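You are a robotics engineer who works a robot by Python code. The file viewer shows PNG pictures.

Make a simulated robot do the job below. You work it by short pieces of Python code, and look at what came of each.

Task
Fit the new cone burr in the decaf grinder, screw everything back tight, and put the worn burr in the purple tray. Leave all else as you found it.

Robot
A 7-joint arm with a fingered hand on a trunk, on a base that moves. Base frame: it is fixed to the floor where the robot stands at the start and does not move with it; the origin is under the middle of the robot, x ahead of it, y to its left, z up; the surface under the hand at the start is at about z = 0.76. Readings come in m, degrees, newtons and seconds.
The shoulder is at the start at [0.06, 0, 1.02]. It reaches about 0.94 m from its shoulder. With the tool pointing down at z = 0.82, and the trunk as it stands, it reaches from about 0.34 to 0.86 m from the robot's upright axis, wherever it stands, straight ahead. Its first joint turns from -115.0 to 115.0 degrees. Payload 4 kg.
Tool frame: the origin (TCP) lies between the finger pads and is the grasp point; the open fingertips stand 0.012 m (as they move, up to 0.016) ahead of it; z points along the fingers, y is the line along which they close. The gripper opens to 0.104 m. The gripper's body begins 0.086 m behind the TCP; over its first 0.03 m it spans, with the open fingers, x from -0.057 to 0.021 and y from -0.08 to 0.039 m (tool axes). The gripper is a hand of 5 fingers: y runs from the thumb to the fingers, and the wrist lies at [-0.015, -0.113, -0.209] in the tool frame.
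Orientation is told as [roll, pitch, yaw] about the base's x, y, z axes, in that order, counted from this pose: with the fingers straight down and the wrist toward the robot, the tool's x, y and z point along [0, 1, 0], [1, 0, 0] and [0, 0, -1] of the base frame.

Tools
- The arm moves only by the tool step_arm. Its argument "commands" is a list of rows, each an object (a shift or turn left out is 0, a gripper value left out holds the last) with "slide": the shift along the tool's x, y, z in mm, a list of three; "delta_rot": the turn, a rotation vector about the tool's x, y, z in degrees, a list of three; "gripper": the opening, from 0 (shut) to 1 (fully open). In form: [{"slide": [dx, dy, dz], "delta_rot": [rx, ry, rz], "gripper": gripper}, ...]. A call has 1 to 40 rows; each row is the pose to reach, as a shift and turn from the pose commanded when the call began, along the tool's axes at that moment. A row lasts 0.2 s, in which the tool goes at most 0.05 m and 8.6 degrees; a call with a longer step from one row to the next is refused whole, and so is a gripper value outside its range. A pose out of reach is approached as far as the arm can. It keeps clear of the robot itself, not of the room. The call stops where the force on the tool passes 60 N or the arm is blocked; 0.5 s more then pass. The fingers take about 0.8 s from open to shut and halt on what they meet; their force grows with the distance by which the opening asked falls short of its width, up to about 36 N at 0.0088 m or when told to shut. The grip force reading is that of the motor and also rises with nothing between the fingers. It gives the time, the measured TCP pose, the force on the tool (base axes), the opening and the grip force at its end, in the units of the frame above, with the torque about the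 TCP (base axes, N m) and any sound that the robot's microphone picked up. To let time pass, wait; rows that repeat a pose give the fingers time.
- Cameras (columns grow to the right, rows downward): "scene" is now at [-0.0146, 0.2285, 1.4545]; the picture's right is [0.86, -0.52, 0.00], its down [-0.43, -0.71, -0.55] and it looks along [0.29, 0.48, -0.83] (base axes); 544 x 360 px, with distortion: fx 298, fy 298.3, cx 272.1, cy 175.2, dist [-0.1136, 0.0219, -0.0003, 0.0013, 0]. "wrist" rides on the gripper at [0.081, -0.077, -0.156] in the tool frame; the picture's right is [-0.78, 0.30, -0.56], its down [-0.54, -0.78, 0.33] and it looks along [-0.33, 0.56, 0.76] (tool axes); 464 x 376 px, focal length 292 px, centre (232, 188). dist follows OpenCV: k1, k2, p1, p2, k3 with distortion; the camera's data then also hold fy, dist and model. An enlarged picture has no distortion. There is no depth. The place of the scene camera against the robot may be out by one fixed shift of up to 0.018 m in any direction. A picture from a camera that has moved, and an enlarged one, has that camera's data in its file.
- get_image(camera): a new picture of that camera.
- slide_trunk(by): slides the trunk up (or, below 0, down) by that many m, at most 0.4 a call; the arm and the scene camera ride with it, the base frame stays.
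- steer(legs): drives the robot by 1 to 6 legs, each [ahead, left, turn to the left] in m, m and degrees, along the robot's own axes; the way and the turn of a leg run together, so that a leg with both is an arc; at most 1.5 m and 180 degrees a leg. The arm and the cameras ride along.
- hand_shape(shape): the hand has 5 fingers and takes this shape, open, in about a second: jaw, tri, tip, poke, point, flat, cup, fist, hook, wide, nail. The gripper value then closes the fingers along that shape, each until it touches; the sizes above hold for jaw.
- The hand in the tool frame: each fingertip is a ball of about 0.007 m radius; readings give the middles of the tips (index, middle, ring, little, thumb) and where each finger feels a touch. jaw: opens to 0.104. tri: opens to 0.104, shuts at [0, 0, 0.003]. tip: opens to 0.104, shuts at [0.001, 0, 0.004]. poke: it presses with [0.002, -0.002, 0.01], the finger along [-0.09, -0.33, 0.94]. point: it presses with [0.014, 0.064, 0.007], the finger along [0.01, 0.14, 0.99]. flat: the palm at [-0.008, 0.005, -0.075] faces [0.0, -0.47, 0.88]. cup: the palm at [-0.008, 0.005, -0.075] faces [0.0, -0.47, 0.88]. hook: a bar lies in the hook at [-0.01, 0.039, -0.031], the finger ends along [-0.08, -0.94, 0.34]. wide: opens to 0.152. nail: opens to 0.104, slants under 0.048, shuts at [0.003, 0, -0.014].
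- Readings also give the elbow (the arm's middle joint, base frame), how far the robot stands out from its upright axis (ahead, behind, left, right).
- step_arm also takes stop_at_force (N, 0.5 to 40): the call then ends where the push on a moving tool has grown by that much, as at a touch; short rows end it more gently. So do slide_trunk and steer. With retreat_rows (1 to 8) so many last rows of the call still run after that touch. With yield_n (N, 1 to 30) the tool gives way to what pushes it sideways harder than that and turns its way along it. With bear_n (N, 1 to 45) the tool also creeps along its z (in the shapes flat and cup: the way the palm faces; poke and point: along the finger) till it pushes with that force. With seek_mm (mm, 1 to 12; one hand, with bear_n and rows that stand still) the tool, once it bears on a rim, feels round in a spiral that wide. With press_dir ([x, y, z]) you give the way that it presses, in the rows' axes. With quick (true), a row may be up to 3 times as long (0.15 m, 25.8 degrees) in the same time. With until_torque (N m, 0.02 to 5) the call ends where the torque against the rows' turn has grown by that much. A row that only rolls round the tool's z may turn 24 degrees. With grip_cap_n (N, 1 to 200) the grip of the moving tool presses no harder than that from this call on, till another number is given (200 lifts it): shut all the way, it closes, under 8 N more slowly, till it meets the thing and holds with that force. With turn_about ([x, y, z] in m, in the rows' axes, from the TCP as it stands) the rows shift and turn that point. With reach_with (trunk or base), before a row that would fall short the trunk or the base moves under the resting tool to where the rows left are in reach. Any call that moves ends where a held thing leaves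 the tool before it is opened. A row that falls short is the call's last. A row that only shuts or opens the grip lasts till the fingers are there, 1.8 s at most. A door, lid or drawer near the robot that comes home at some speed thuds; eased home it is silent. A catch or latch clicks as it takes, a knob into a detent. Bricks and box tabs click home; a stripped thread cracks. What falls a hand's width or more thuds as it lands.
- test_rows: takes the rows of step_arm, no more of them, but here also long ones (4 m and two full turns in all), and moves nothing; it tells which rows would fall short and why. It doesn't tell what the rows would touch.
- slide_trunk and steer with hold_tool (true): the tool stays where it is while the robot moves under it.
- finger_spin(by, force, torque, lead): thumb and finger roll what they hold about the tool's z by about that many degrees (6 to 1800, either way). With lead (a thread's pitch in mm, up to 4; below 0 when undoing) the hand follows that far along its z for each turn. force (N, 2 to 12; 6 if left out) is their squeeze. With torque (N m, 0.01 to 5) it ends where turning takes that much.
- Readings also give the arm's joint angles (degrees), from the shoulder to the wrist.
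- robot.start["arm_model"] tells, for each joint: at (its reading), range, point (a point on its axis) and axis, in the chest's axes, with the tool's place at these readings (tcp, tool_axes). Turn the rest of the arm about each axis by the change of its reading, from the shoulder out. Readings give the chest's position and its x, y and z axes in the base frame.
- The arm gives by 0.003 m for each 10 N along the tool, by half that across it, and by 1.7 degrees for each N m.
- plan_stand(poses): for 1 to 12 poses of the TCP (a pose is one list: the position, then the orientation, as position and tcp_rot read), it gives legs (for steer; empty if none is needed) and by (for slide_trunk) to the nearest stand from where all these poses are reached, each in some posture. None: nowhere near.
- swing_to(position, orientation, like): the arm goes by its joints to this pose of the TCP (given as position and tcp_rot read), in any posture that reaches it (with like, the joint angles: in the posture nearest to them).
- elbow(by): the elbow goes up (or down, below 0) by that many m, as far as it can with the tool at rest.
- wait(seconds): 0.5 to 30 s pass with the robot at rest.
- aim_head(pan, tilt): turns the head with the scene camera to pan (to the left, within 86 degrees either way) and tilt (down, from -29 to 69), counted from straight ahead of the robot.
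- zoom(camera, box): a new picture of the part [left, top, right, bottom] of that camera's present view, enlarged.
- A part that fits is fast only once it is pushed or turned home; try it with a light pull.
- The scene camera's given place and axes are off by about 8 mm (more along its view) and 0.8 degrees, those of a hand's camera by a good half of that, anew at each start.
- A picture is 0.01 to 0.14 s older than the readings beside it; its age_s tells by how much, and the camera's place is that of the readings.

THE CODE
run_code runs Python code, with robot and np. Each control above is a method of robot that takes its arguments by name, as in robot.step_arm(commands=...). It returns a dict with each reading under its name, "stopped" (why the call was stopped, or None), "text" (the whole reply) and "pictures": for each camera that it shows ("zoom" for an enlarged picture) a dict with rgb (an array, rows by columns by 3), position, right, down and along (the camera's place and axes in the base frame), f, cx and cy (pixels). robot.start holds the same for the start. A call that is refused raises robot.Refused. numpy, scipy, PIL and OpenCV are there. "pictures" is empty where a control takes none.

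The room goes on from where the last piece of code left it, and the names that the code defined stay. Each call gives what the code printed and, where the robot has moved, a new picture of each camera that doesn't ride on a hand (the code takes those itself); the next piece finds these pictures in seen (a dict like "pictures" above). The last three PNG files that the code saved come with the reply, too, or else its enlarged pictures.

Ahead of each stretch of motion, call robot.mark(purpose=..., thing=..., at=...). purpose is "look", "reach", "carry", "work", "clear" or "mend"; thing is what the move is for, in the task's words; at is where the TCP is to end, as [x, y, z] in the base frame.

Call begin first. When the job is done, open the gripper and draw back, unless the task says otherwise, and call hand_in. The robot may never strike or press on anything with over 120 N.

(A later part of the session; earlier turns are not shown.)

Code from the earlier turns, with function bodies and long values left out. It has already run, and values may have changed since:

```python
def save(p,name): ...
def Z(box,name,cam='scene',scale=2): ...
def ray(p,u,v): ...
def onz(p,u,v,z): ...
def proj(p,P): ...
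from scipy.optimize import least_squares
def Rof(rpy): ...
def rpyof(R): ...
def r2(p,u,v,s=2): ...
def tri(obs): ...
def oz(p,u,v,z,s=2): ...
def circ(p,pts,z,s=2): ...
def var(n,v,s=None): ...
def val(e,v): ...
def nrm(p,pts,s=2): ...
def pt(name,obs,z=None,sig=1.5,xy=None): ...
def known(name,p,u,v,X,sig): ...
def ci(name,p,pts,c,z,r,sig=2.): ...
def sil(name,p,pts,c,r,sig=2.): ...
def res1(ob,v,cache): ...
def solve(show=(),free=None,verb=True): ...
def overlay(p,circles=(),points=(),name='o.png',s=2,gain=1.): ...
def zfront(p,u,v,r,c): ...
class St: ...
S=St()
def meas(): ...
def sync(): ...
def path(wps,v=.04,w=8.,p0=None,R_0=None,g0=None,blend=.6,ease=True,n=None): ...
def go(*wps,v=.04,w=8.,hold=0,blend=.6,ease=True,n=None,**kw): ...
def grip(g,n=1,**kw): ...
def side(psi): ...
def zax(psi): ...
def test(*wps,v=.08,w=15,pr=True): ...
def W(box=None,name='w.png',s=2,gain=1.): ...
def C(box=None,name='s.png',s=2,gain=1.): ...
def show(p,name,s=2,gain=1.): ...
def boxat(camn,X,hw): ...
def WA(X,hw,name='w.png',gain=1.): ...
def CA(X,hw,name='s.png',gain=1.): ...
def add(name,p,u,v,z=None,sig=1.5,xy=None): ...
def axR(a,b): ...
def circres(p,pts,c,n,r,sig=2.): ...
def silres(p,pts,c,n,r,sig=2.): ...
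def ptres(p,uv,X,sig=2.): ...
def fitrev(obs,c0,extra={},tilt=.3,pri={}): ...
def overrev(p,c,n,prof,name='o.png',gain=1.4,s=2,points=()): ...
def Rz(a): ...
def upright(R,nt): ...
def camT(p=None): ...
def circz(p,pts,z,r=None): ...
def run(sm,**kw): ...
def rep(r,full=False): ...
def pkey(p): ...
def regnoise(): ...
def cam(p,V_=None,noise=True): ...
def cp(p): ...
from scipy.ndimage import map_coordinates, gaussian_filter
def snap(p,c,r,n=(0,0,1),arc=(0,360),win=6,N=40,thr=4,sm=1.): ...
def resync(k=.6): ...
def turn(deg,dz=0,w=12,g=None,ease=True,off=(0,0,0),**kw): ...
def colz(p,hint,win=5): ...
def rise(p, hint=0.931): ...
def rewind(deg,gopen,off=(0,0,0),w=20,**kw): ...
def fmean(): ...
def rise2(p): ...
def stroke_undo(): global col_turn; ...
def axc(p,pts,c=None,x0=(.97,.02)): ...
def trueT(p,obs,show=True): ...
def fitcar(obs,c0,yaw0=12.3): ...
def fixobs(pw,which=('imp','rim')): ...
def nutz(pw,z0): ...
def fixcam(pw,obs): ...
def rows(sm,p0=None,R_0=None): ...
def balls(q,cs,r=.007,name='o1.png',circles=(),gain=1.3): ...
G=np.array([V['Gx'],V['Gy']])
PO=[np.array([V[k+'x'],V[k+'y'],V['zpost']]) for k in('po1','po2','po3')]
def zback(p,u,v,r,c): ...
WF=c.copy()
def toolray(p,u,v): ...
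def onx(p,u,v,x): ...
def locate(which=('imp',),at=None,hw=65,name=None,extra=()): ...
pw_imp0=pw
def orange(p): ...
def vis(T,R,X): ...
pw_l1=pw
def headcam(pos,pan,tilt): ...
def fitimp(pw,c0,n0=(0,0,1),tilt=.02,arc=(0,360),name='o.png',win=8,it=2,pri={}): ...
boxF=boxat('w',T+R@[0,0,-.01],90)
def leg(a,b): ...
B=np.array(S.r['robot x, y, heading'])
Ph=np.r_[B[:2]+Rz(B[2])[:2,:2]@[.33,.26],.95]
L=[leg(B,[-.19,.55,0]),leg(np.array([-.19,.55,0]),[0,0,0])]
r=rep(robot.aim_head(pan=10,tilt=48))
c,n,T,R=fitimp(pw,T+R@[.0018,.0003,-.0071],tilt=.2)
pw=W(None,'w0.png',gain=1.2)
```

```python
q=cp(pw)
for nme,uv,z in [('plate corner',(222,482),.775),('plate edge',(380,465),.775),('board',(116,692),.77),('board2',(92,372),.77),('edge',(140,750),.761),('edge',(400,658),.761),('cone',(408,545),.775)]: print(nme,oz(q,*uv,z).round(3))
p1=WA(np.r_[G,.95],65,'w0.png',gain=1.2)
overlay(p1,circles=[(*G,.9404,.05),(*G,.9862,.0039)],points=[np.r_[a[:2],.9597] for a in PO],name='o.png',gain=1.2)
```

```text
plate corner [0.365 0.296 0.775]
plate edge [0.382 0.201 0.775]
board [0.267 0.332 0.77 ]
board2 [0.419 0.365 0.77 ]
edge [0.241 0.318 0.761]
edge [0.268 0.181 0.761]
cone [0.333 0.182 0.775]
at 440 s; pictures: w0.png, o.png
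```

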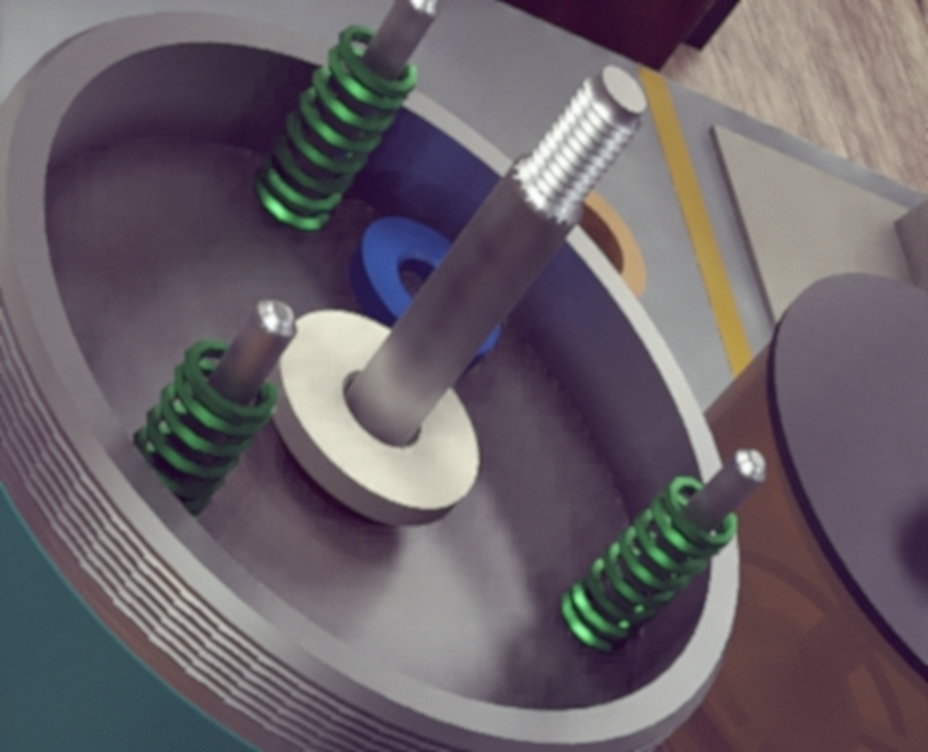

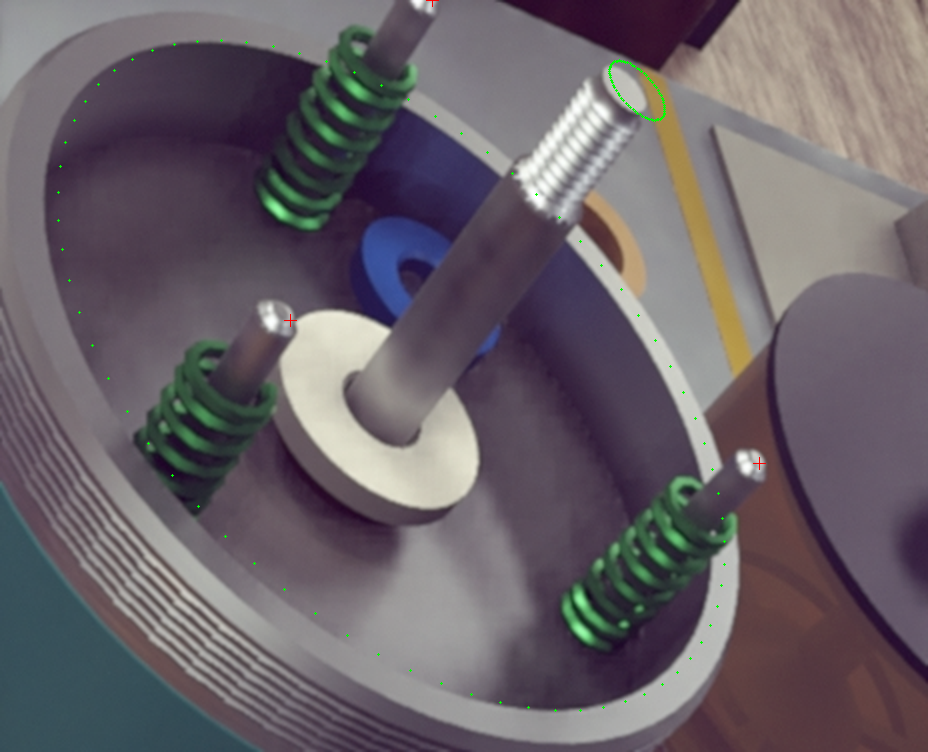

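```python
PI=np.array([.310,.266,.757])
sm,t=test((PI+[0,0,.1],),(PI+[0,0,-.004],)); assert 'every row' in t
robot.mark(purpose='mend',thing='dropped impeller',at=[float(x) for x in PI])
r=go((PI+[0,0,.1],),(PI+[0,0,.012],),v=.03); assert not r['stopped'] and 'out of reach' not in r['text']
r=go((PI+[0,0,-.004],),v=.002,ease=False,stop_at_force=2.5); print(S.p)
pw=W(boxF,None); T,R=camT(pw); c,n,T,R=fitimp(pw,T+R@[.0027,-.0003,-.008],tilt=.2)
```

```text
3 every row is in reach

clock 441.9 | posit [0.3092, 0.2659, 0.7691] | tcp_r [0.0, -0.3, -24.6] | force [-0.2, -0.1, -0.8] | momen [-0.02, 0.0, 0.01] | openi 0.0498 | gripp 4.6 | joint [-32.8, 75.3, 33.0, 113.4, 72.9, -69.2, -6.6]
    touch: [[-0.0024, 0.0271, -0.0072], -, -, -, [0.0015, -0.0269, -0.006]]
    joints allow a turn about the tool's z of: [270.0, -120.0]
    stops so far: 1
clock 444.4 | posit [0.3102, 0.2649, 0.7558] | tcp_r [0.0, -0.2, -24.6] | force [0.4, 0.3, 1.1] | momen [0.03, 0.0, -0.03] | openi 0.0494 | gripp 5.2 | joint [-33.3, 77.4, 32.0, 112.0, 71.6, -68.8, -5.7]
    touch: [[-0.0026, 0.0266, -0.0074], -, -, -, [0.0004, -0.027, -0.0066]]
    joints allow a turn about the tool's z of: [260.0, -120.0]
    stops so far: 1
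    stopped in row 9: the force on the tool changed by as much as was asked; the commanded pose now lies on the row's line, as far along as the tool got
[0.31   0.266  0.7558]
c [0.3113 0.2685 0.7632] sd [0.1647 0.3298 0.4303] n [-0.0039 -0.0071  1.    ] tilt 0.46 sd [0.4751 0.3391] {} rms 1.77
c [0.3115 0.2677 0.7625] sd [0.139  0.2839 0.3664] n [-0.0022 -0.0039  1.    ] tilt 0.26 sd [0.4159 0.3137] {} rms 0.78
in tool (mm) [ 2.2  0.2 -7.5] n [-0.005  0.004 -1.   ]
at 444 s; pictures: scene, o.png
```

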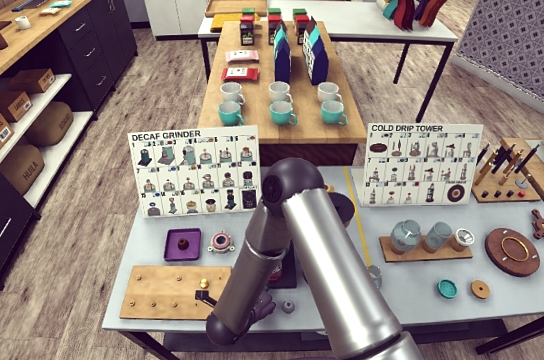

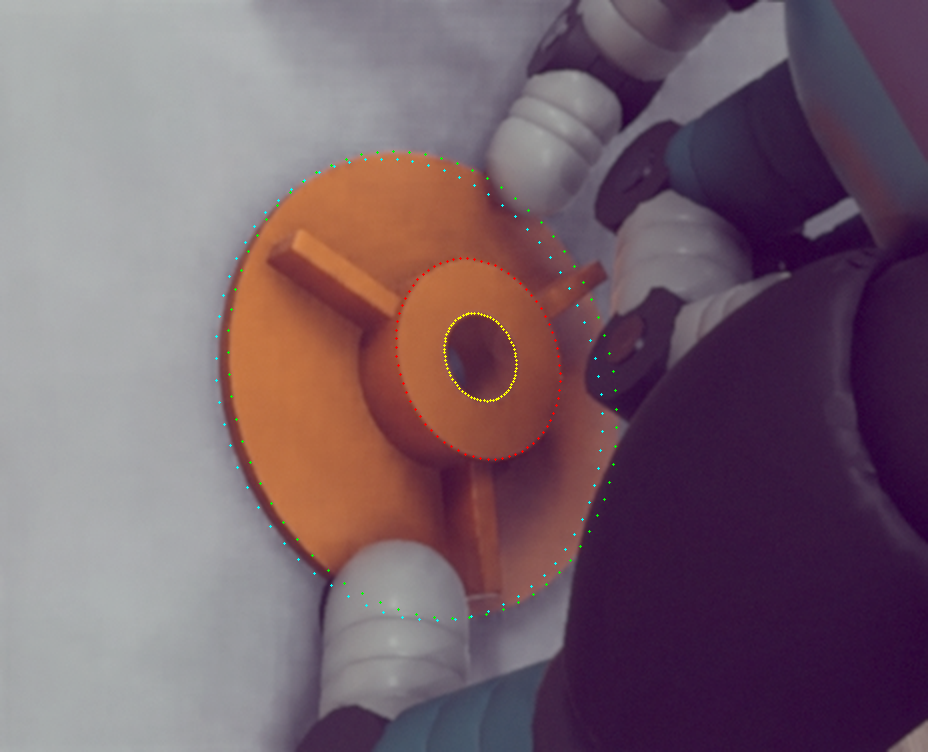

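```python
IMP1=(S.p.copy(),S.R.copy(),c.copy())
robot.mark(purpose='mend',thing='dropped washer',at=[.32,.262,.86])
r=run([(S.p+[0,0,.0015],S.R,.5),(S.p+[0,0,.003],S.R,.53),(S.p+[0,0,.008],S.R,.53)])
pw=W(boxF,None); c,n,T,R=fitimp(pw,c,pri={'z':(.7628,.0006)})
r=go((S.p+[0,0,.04],None,.45),([.325,.262,.9],Rof([0,0,-15]),.19),v=.035); print(r['fingertips'])
T,R=camT(); pn=WA(T+R@[0,0,-.02],95,'w0.png',gain=2.)
show(pw_l1,'w1.png',2,1.8)
```

```text
clock 445.6 | posit [0.3099, 0.2654, 0.7643] | tcp_r [0.0, -0.3, -24.6] | force [-0.1, 0.1, 0.1] | momen [-0.02, 0.01, 0.02] | openi 0.0549 | gripp 0.0 | joint [-33.0, 76.1, 32.4, 112.8, 72.3, -68.9, -6.2]
    joints allow a turn about the tool's z of: [270.0, -120.0]
    stops so far: 1
c [0.3106 0.2683 0.7622] sd [0.0962 0.2093 0.2889] n [ 0.0085 -0.0016  1.    ] tilt 0.5 sd [0.2618 0.2307] {} rms 0.98
c [0.3106 0.2681 0.762 ] sd [0.0939 0.2067 0.2872] n [ 0.0052 -0.0032  1.    ] tilt 0.35 sd [0.2579 0.2265] {} rms 0.47
in tool (mm) [ 2.4 -0.5  0.9] n [-0.002  0.011 -1.   ]
clock 447.4 | posit [0.3257, 0.2604, 0.8997] | tcp_r [-0.2, -0.2, -14.8] | force [-1.6, 0.8, -0.9] | momen [0.02, 0.0, 0.02] | openi 0.0227 | gripp 2.7 | joint [-24.2, 51.7, 41.4, 126.1, 80.3, -65.0, -23.2]
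    joints allow a turn about the tool's z of: [280.0, -300.0]
    stops so far: 1
[[0.0032, 0.0169, -0.0139], [-0.0088, -0.0031, -0.0469], [-0.0259, -0.0069, -0.0549], [-0.0375, -0.0083, -0.0615], [0.0017, -0.0198, -0.0152]]
at 447 s; pictures: scene, o.png, w0.png, w1.png
```

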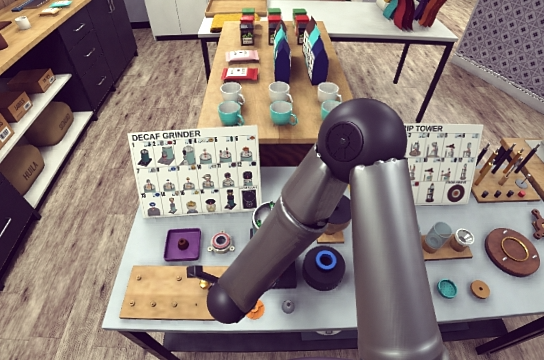

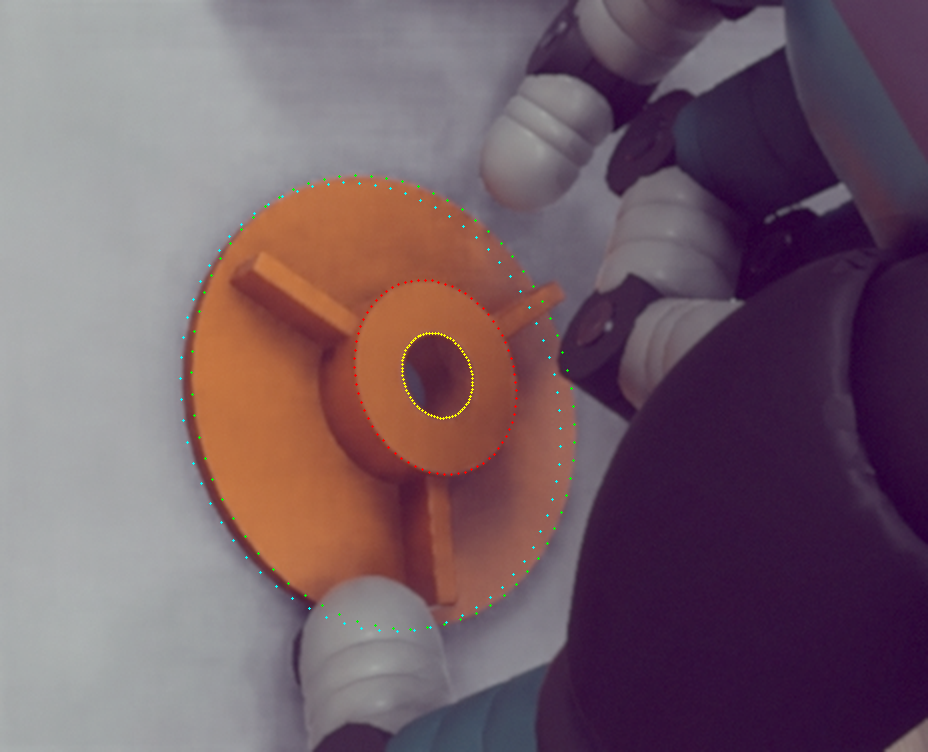

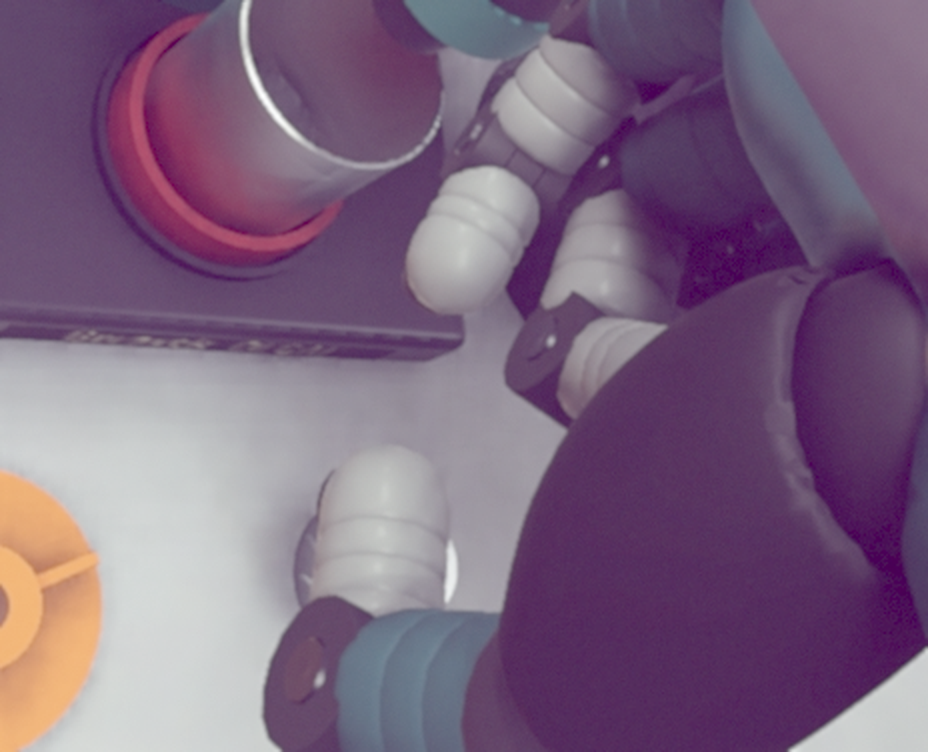

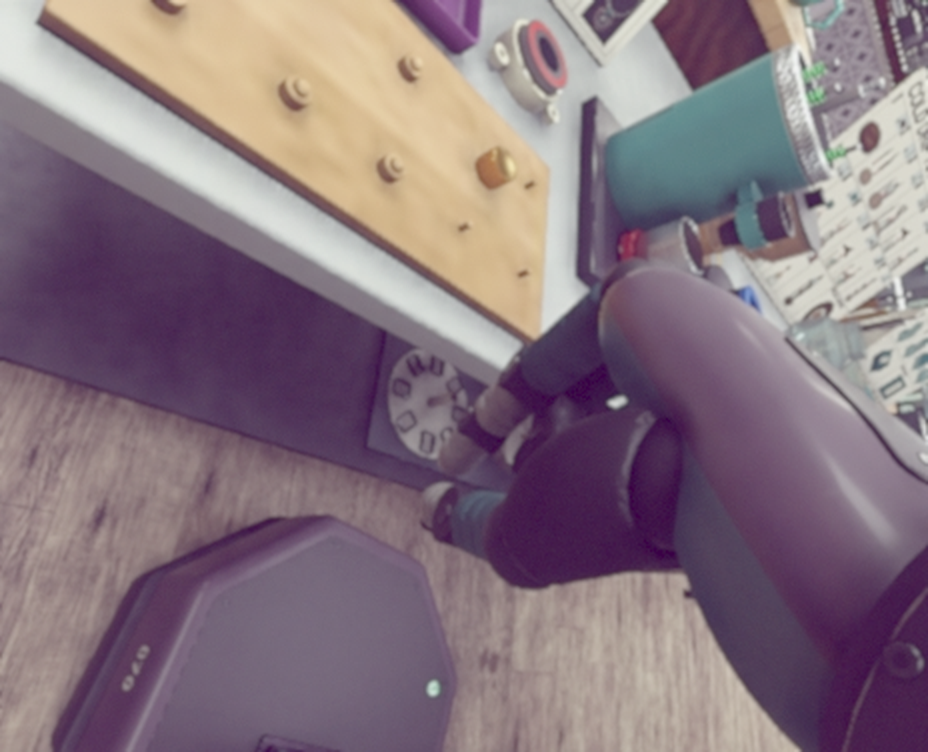

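```python
for nme,uv,x in [('thumb IP',(306,668),.0105),('thumb IP edge',(264,700),.0095),('thumb IP edge2',(318,597),.0095),('thumb nail',(327,476),.0065),('idx DIP',(471,139),.011),('idx nail',(407,283),.0072),('idx PIP',(570,8),.012)]:
    print(nme,(onx(pn,*uv,x)*1000).round(1))
print('tip shape')
for nme,uv,x in [('thumb IP',(441,511),.009),('thumb nail',(423,527),.005),('idx DIP',(466,421),.008),('idx PIP',(513,372),.009),('idx MCP',(605,290),.012)]:
    print(nme,(onx(pw_l1,*uv,x)*1000).round(1))
print('tip shape, 21 mm')
for nme,uv,x in [('thumb IP',(432,548),.009),('thumb nail',(368,552),.005),('idx DIP',(540,130),.008)]:
    print(nme,(onx(pw_imp0,*uv,x)*1000).round(1))
q=cp(p1); print('felt',axc(p1,[(282,370),(310,315),(360,318),(440,375),(478,450),(455,502),(400,505),(320,450)],x0=(.933,.016)))
```

```text
thumb IP [ 10.5 -42.  -24.4]
thumb IP edge [  9.5 -44.5 -15.7]
thumb IP edge2 [  9.5 -33.3 -19.9]
thumb nail [  6.5 -14.5  -5.8]
idx DIP [ 11.   29.9 -21.9]
idx nail [  7.2  12.7 -10.5]
idx PIP [ 12.   43.8 -38.3]
tip shape
thumb IP [  9.  -18.4 -13.5]
thumb nail [  5.  -19.    2.7]
idx DIP [ 8.  16.3 -6.9]
idx PIP [  9.   27.  -28.9]
idx MCP [ 12.   35.8 -68.6]
tip shape, 21 mm
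thumb IP [  9.  -28.  -18.3]
thumb nail [  5.  -23.7   3.2]
idx DIP [ 8.  26.7 -7.9]
felt (array([0.9318, 0.0152]), np.float64(2.7))
at 447 s; pictures: none, as the robot has not moved
```

```python
Rw=Rof([0,0,30]); Tw=np.r_[WF[:2],.9398]-Rw@[.0005,.0128,0]; print(WF,Tw)
wps=(([.36,.25,1.0],Rof([0,0,0]),.4),([.47,.23,1.02],Rof([0,0,24]),.12),(np.r_[Tw[:2],1.012],Rw,.09),(np.r_[Tw[:2],.972],Rw,.09))
sm,t=test(*wps,(Tw,),(np.r_[.5306,.2306,.939],Rof([0,0,42]))); assert 'every row' in t
robot.mark(purpose='mend',thing='dropped washer',at=[float(x) for x in Tw])
r=rep(robot.hand_shape(shape='tip')); S.g=1.
r=go(*wps,v=.035,blend=.4,grip_cap_n=200); assert not r['stopped'] and 'out of reach' not in r['text']
print(r['fingertips'])
pw=WA(np.r_[WF[:2],.935],75,'w0.png',gain=1.5)
pz=CA(np.r_[G,.95],35,'c2.png',gain=1.3)
```

```text
[0.5434 0.2416 0.928 ] [0.5326 0.2347 0.9398]
6 every row is in reach

clock 448.3 | posit [0.3257, 0.2602, 0.8995] | tcp_r [-0.2, -0.2, -14.9] | force [0.2, -0.6, 0.0] | momen [0.02, 0.03, -0.01] | openi 0.0983 | gripp 0.1 | joint [-24.2, 51.7, 41.4, 126.1, 80.3, -65.0, -23.1]
    stops so far: 1
clock 451.0 | posit [0.5319, 0.2345, 0.9714] | tcp_r [-0.2, 0.0, 30.0] | force [0.3, -0.7, 0.4] | momen [0.01, -0.02, -0.03] | openi 0.008 | gripp 0.1 | joint [9.4, 44.0, 41.1, 109.1, 77.6, -18.0, -99.3]
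    joints allow a turn about the tool's z of: [350.0, 0.0]
    stops so far: 1
[[0.0017, 0.0104, 0.0038], [-0.0088, -0.0031, -0.0469], [-0.0259, -0.0069, -0.0549], [-0.036, -0.0083, -0.0619], [0.0004, -0.0116, 0.0039]]
at 451 s; pictures: scene, w0.png, c2.png
```

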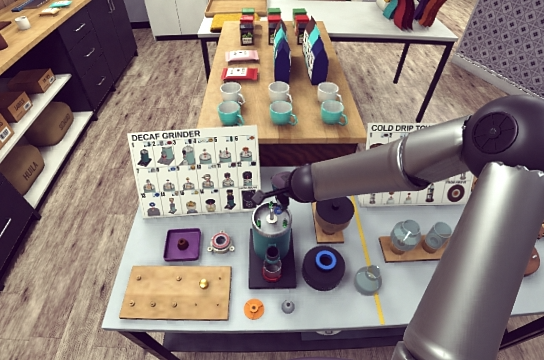

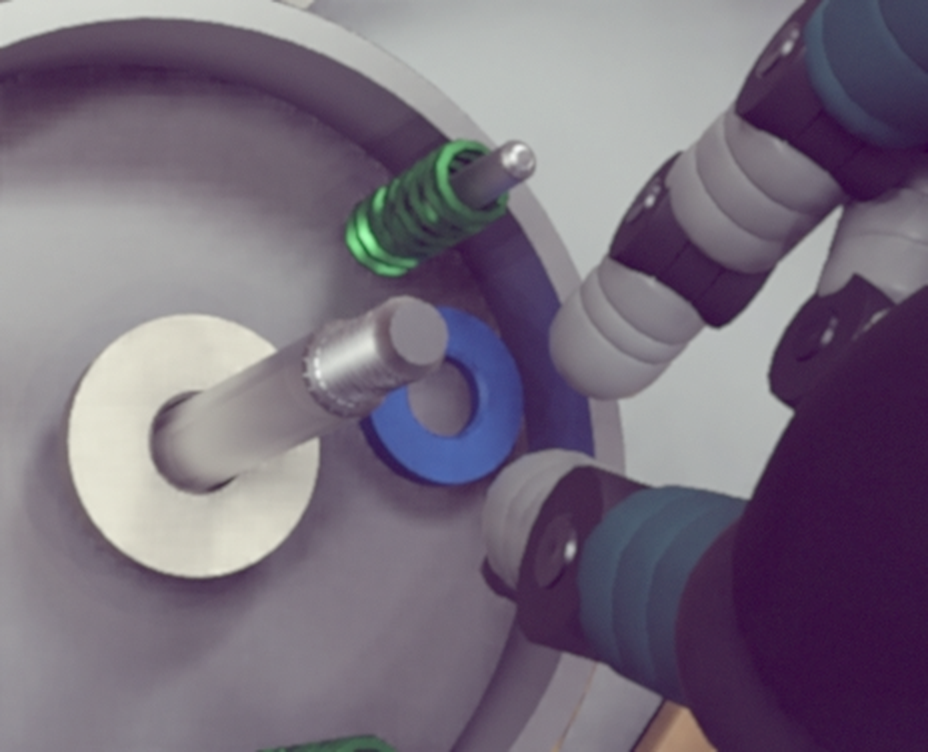

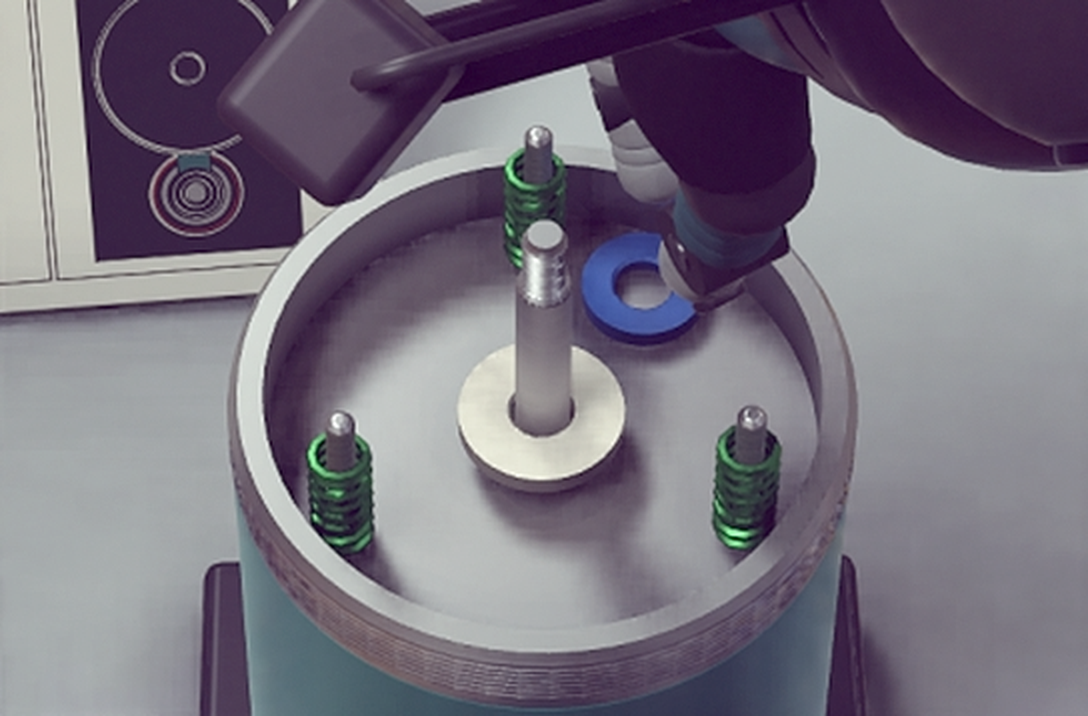

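```python
rim=snap(pw,(*G,.9404),.05,arc=(0,85),win=6,N=16)
ob=[(rim,(*G,.9404),.05,3),((417,333),(*G,.9862),None,2),((519,158),(*PO[0][:2],.9597),None,2)]
q,T,R=fixcam(pw,ob)
fe=snap(q,(*G,.933),.0152,arc=(20,280),win=6,N=30); print('felt',axc(q,fe,x0=(.933,.0152)))
def fitwash(q,c0,z=.9287,arc=(0,360),name='o.png',win=6,hole=True):
    c=np.r_[c0[:2],z]; a=np.asarray(q['rgb']).astype(float); bl=gaussian_filter((a[...,2]-a[...,0])/(a.sum(2)+30),1.)
    for w in (win,3):
        P=[]
        for rr,sg in ((.0116,-1),(.0053,1))[:2 if hole else 1]:
            A=snap(q,c,rr,arc=arc,win=w,N=36,thr=3)
            P.append(A)
        def f(x):
            return np.concatenate([circres(q,A,np.r_[x,z],np.array([0,0,1.]),rr,1.5) for A,rr in zip(P,(.0116,.0053)) if len(A)])
        s=least_squares(f,c[:2],x_scale=.001,loss='cauchy'); c=np.r_[s.x,z]
    overlay(q,circles=[(*c,.0116),(*c,.0053,'red')],name=name,gain=1.4); return c
cw=fitwash(q,oz(cp(q),441,397,.9287)); print(cw,'tool',(R.T@(cw-T)*1000).round(1),'cmd',S.p,'true',T)
print('idx ball',onx(pw,603,352,.0008)*1000)
```

```text
true TCP [0.5312 0.2339 0.9728] corr [-0.1961  1.1179 -0.1371] rms 0.7
felt (array([0.933 , 0.0152]), np.float64(0.5))
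[0.5428 0.2417 0.9287] tool [ 1.1 14.  44.1] cmd [0.5326 0.2347 0.972 ] true [0.5312 0.2339 0.9728]
idx ball [0.8    9.8478 4.8907]
at 451 s; pictures: o.png
```

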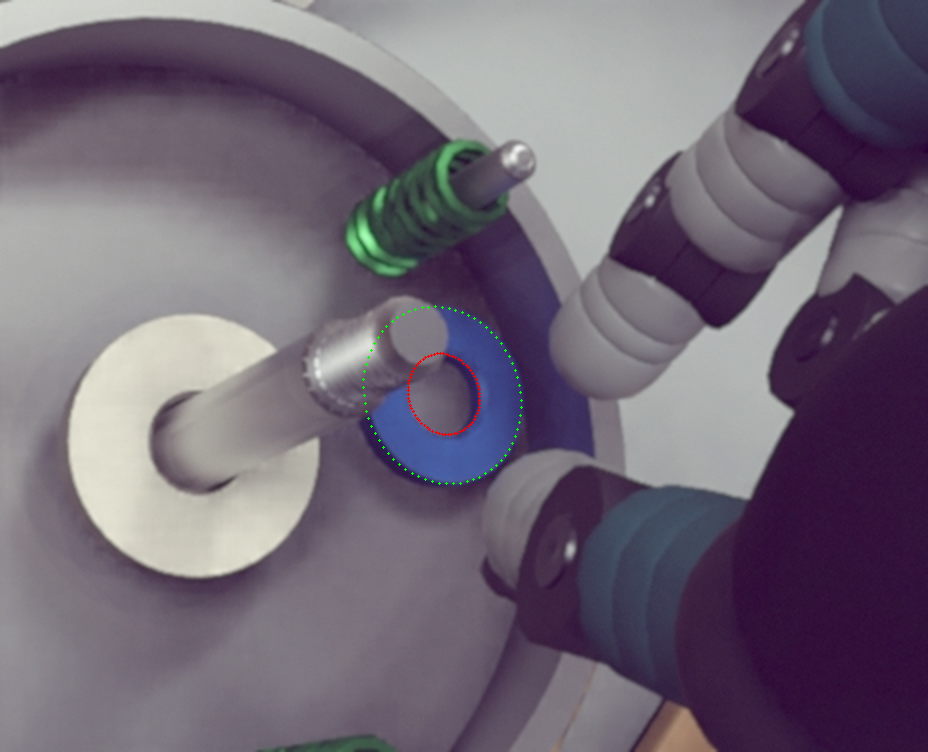

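```python
print('thumb nail',[(onx(pw,483,567,x)*1000).round(1) for x in (.004,.005,.006)])
tg=S.p+S.R@[.0002,.0015,0]; tg[2]=.9445
r=go((tg,),v=.005,stop_at_force=2.5); print(r['fingertips'])
pw=WA(np.r_[WF[:2],.935],70,'w0.png',gain=1.5)
pz=CA(np.r_[G,.94]+[.015,-.01,0],25,'c2.png',gain=1.4)
def fixch(pw,arc=(0,85),farc=(20,280),extra=()):
    q=pw
    for w in (7,3):
        ob=[(snap(q,(*G,.9404),.05,arc=arc,win=w,N=16),(*G,.9404),.05,3),(snap(q,(*FE,.933),.0152,arc=farc,win=w,N=20),(*FE,.933),.0152,3)]+list(extra)
        q,T,R=fixcam(pw,[o for o in ob if len(o[0])])
    return q,T,R
FE=circz(q,fe,.933,.0152)[0]; print(FE)
q,T,R=fixch(pw); cw=fitwash(q,cw,arc=(90,270)); print(cw,'tool',(R.T@(cw-T)*1000).round(1),'cmd',S.p,'true',T)
```

```text
thumb nail [array([  4. , -17.4,   8.2]), array([  5. , -18.3,   6. ]), array([  6. , -19.1,   3.9])]
clock 453.1 | posit [0.5348, 0.2363, 0.9444] | tcp_r [-0.2, 0.0, 30.0] | force [0.0, 0.0, -1.3] | momen [-0.01, -0.02, -0.02] | openi 0.0082 | gripp 0.1 | joint [9.6, 49.4, 41.7, 108.2, 67.0, -20.5, -91.6]
    joints allow a turn about the tool's z of: [350.0, -190.0]
    stops so far: 1
[[0.0017, 0.0104, 0.0038], [-0.0088, -0.0031, -0.0469], [-0.0259, -0.0069, -0.0549], [-0.036, -0.0083, -0.0619], [-0.0001, -0.0121, 0.0032]]
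[0.509  0.2543]
true TCP [0.5335 0.236  0.9438] corr [0.3763 0.1141 0.0835] rms 1.48
true TCP [0.5334 0.236  0.9442] corr [0.2491 0.1156 0.4284] rms 0.47
[0.5426 0.2418 0.9287] tool [ 0.5 10.9 15.5] cmd [0.5338 0.2357 0.9445] true [0.5334 0.236  0.9442]
at 453 s; pictures: scene, w0.png, c2.png, o.png
```

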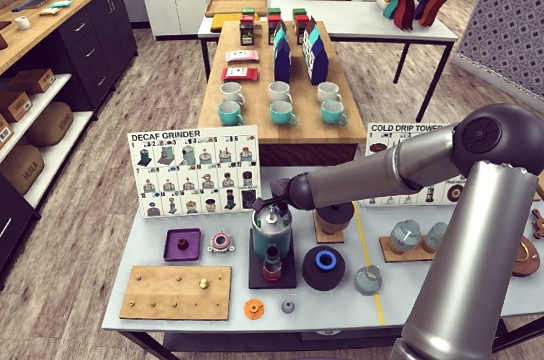

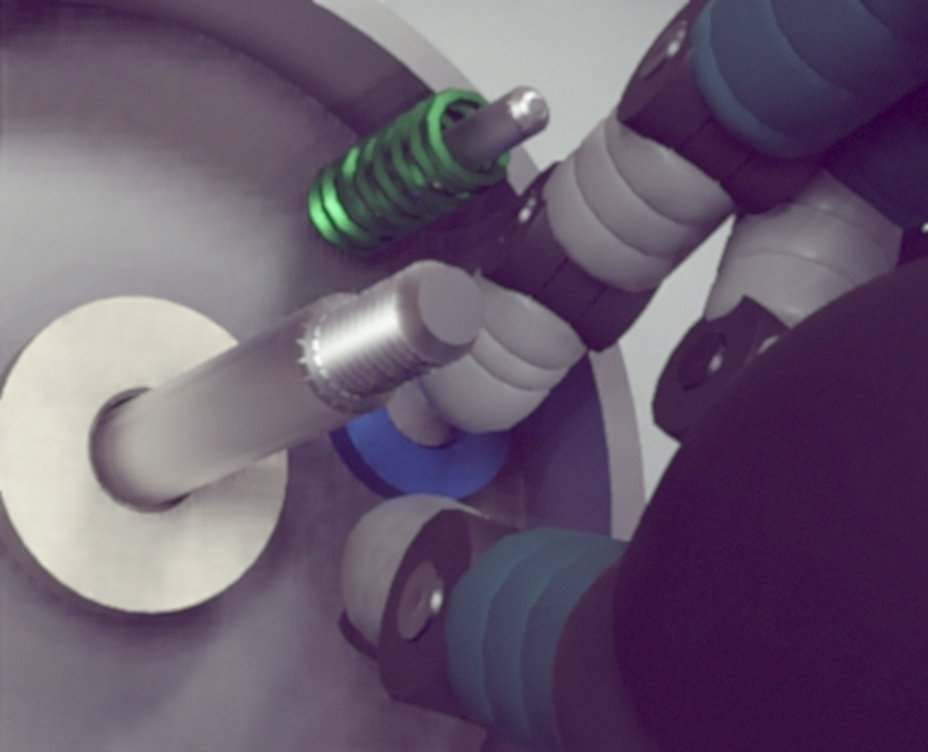

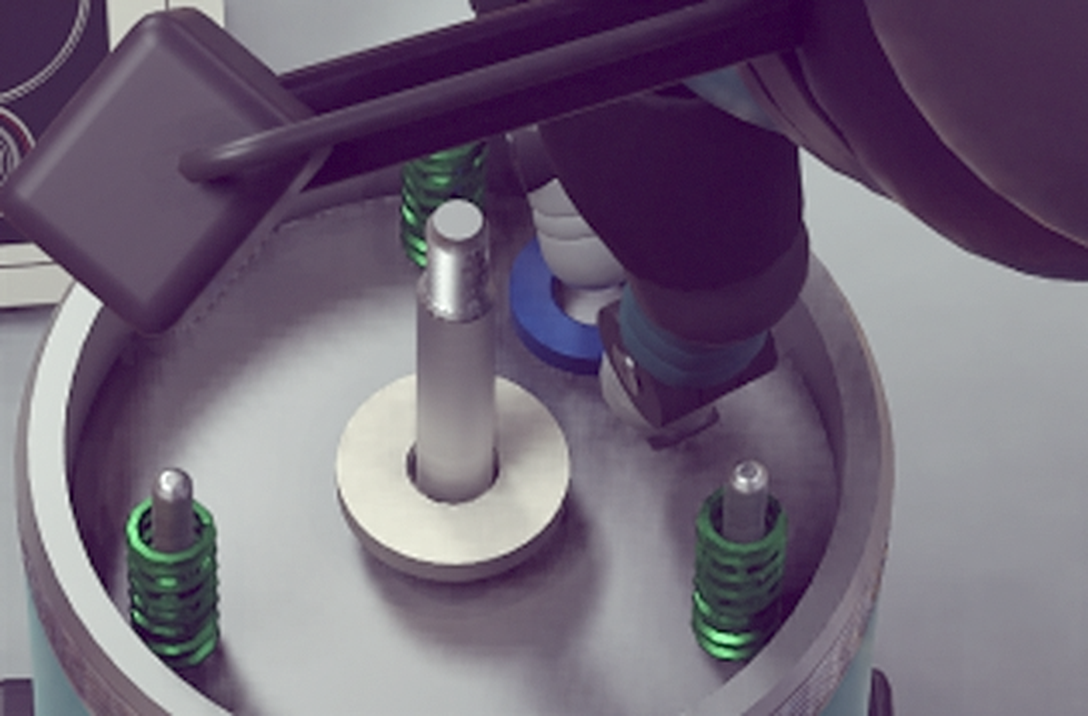

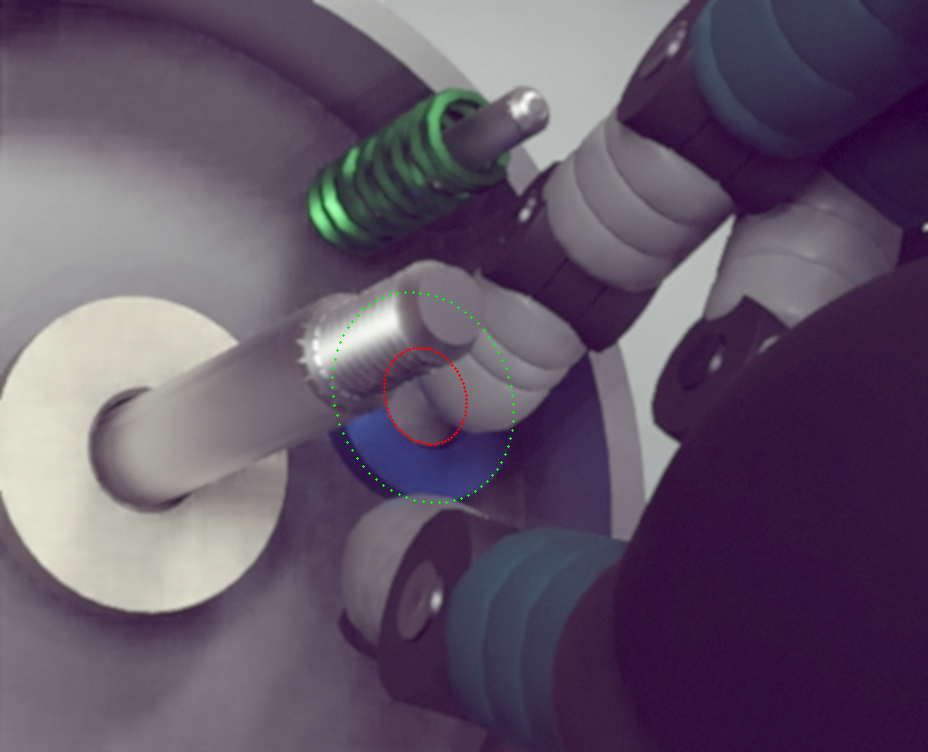

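```python
def fixscene(pz,obs):
    q={k:v for k,v in pz.items() if not k.startswith('_')}; q['nonoise']=True; b=np.array(pz['position'])
    def f(x):
        q['position']=b+x; return np.concatenate([x/.005]+[ptres(q,uv,np.array(X),1.5) for uv,X in obs])
    s=least_squares(f,np.zeros(3),x_scale=.001); f(s.x); print('scene shift',s.x*1000,'rms',np.sqrt(np.mean(s.fun**2)).round(2)); return q
qs=fixscene(pz,[((457,218),(*G,.9862)),((748,478),(*PO[2][:2],.9597)),((175,483),(*PO[1][:2],.9597))])
def tri2(obs,X0):
    s=least_squares(lambda X:np.concatenate([ptres(p,uv,X,1.) for p,uv in obs]),X0,x_scale=.001); return s.x,np.sqrt(np.mean(s.fun**2))
for nme,a,b in [('nail corner',(339,627),(654,447)),('IP disc',(421,600),(623,373))]:
    X,e=tri2([(q,a),(qs,b)],T); print(nme,(R.T@(X-T)*1000).round(1),round(e,1))
X=oz(cp(qs),718,420,T[2]-.011); print((R.T@(X-T)*1000).round(1))
print('thumb ball',onx(pw,413,572,.0)*1000)
```

```text
scene shift [-0.0952 -0.0172  0.1277] rms 1.07
nail corner [  3.2 -18.4   9.9] 0.4
IP disc [  9.6 -23.1 -17. ] 2.6
[ -6.4 -16.5  11. ]
thumb ball [  0.     -11.7512   5.162 ]
at 453 s; pictures: none, as the robot has not moved
```

```python
Pk_=S.p.copy()
r=go((np.r_[S.p[:2],.941],),v=.002,ease=False,stop_at_force=2.)
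r=run([(S.p,S.R,S.g)]*5,bear_n=2); print(r['fingertips']); S.p[:2]=Pk_[:2]
pw=WA(np.r_[WF[:2],.935],70,'w0.png',gain=1.5)
q,T,R=fixch(pw); cw=fitwash(q,cw,arc=(120,300)); print(cw,'tool',(R.T@(cw-T)*1000).round(1),'cmd',S.p,'true',T)
pz=CA(np.r_[G,.94]+[.015,-.01,0],25,'c2.png',gain=1.4)
```

```text
clock 453.9 | posit [0.5351, 0.2358, 0.9411] | tcp_r [-0.1, 0.0, 30.0] | force [-0.1, 0.9, -1.0] | momen [0.02, 0.01, 0.01] | openi 0.0082 | gripp 0.0 | joint [9.7, 50.0, 41.8, 108.1, 66.1, -20.7, -91.1]
    joints allow a turn about the tool's z of: [350.0, -190.0]
    stops so far: 1
clock 455.3 | posit [0.5355, 0.2347, 0.9373] | tcp_r [-0.2, 0.0, 30.0] | force [0.7, 0.2, 0.1] | momen [0.05, -0.01, 0.01] | openi 0.0083 | gripp 0.1 | joint [9.8, 50.7, 41.9, 108.0, 64.9, -21.1, -90.4]
    mean force: [0.06, 0.0, 0.22]
    touch: [[0.0036, 0.0126, 0.0116], -, -, -, -]
    joints allow a turn about the tool's z of: [350.0, -190.0]
    stops so far: 1
[[0.0017, 0.0104, 0.0038], [-0.0088, -0.0031, -0.0469], [-0.0259, -0.0069, -0.0549], [-0.036, -0.0083, -0.0619], [-0.0001, -0.0121, 0.0032]]
true TCP [0.5331 0.2358 0.9356] corr [ 0.1899  0.5024 -0.833 ] rms 1.44
true TCP [0.5332 0.2357 0.9357] corr [ 0.2633  0.483  -0.7305] rms 0.73
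[0.5421 0.2425 0.9287] tool [ 1.4 11.1  7. ] cmd [0.5338 0.2357 0.9373] true [0.5332 0.2357 0.9357]
at 455 s; pictures: scene, w0.png, o.png, c2.png
```

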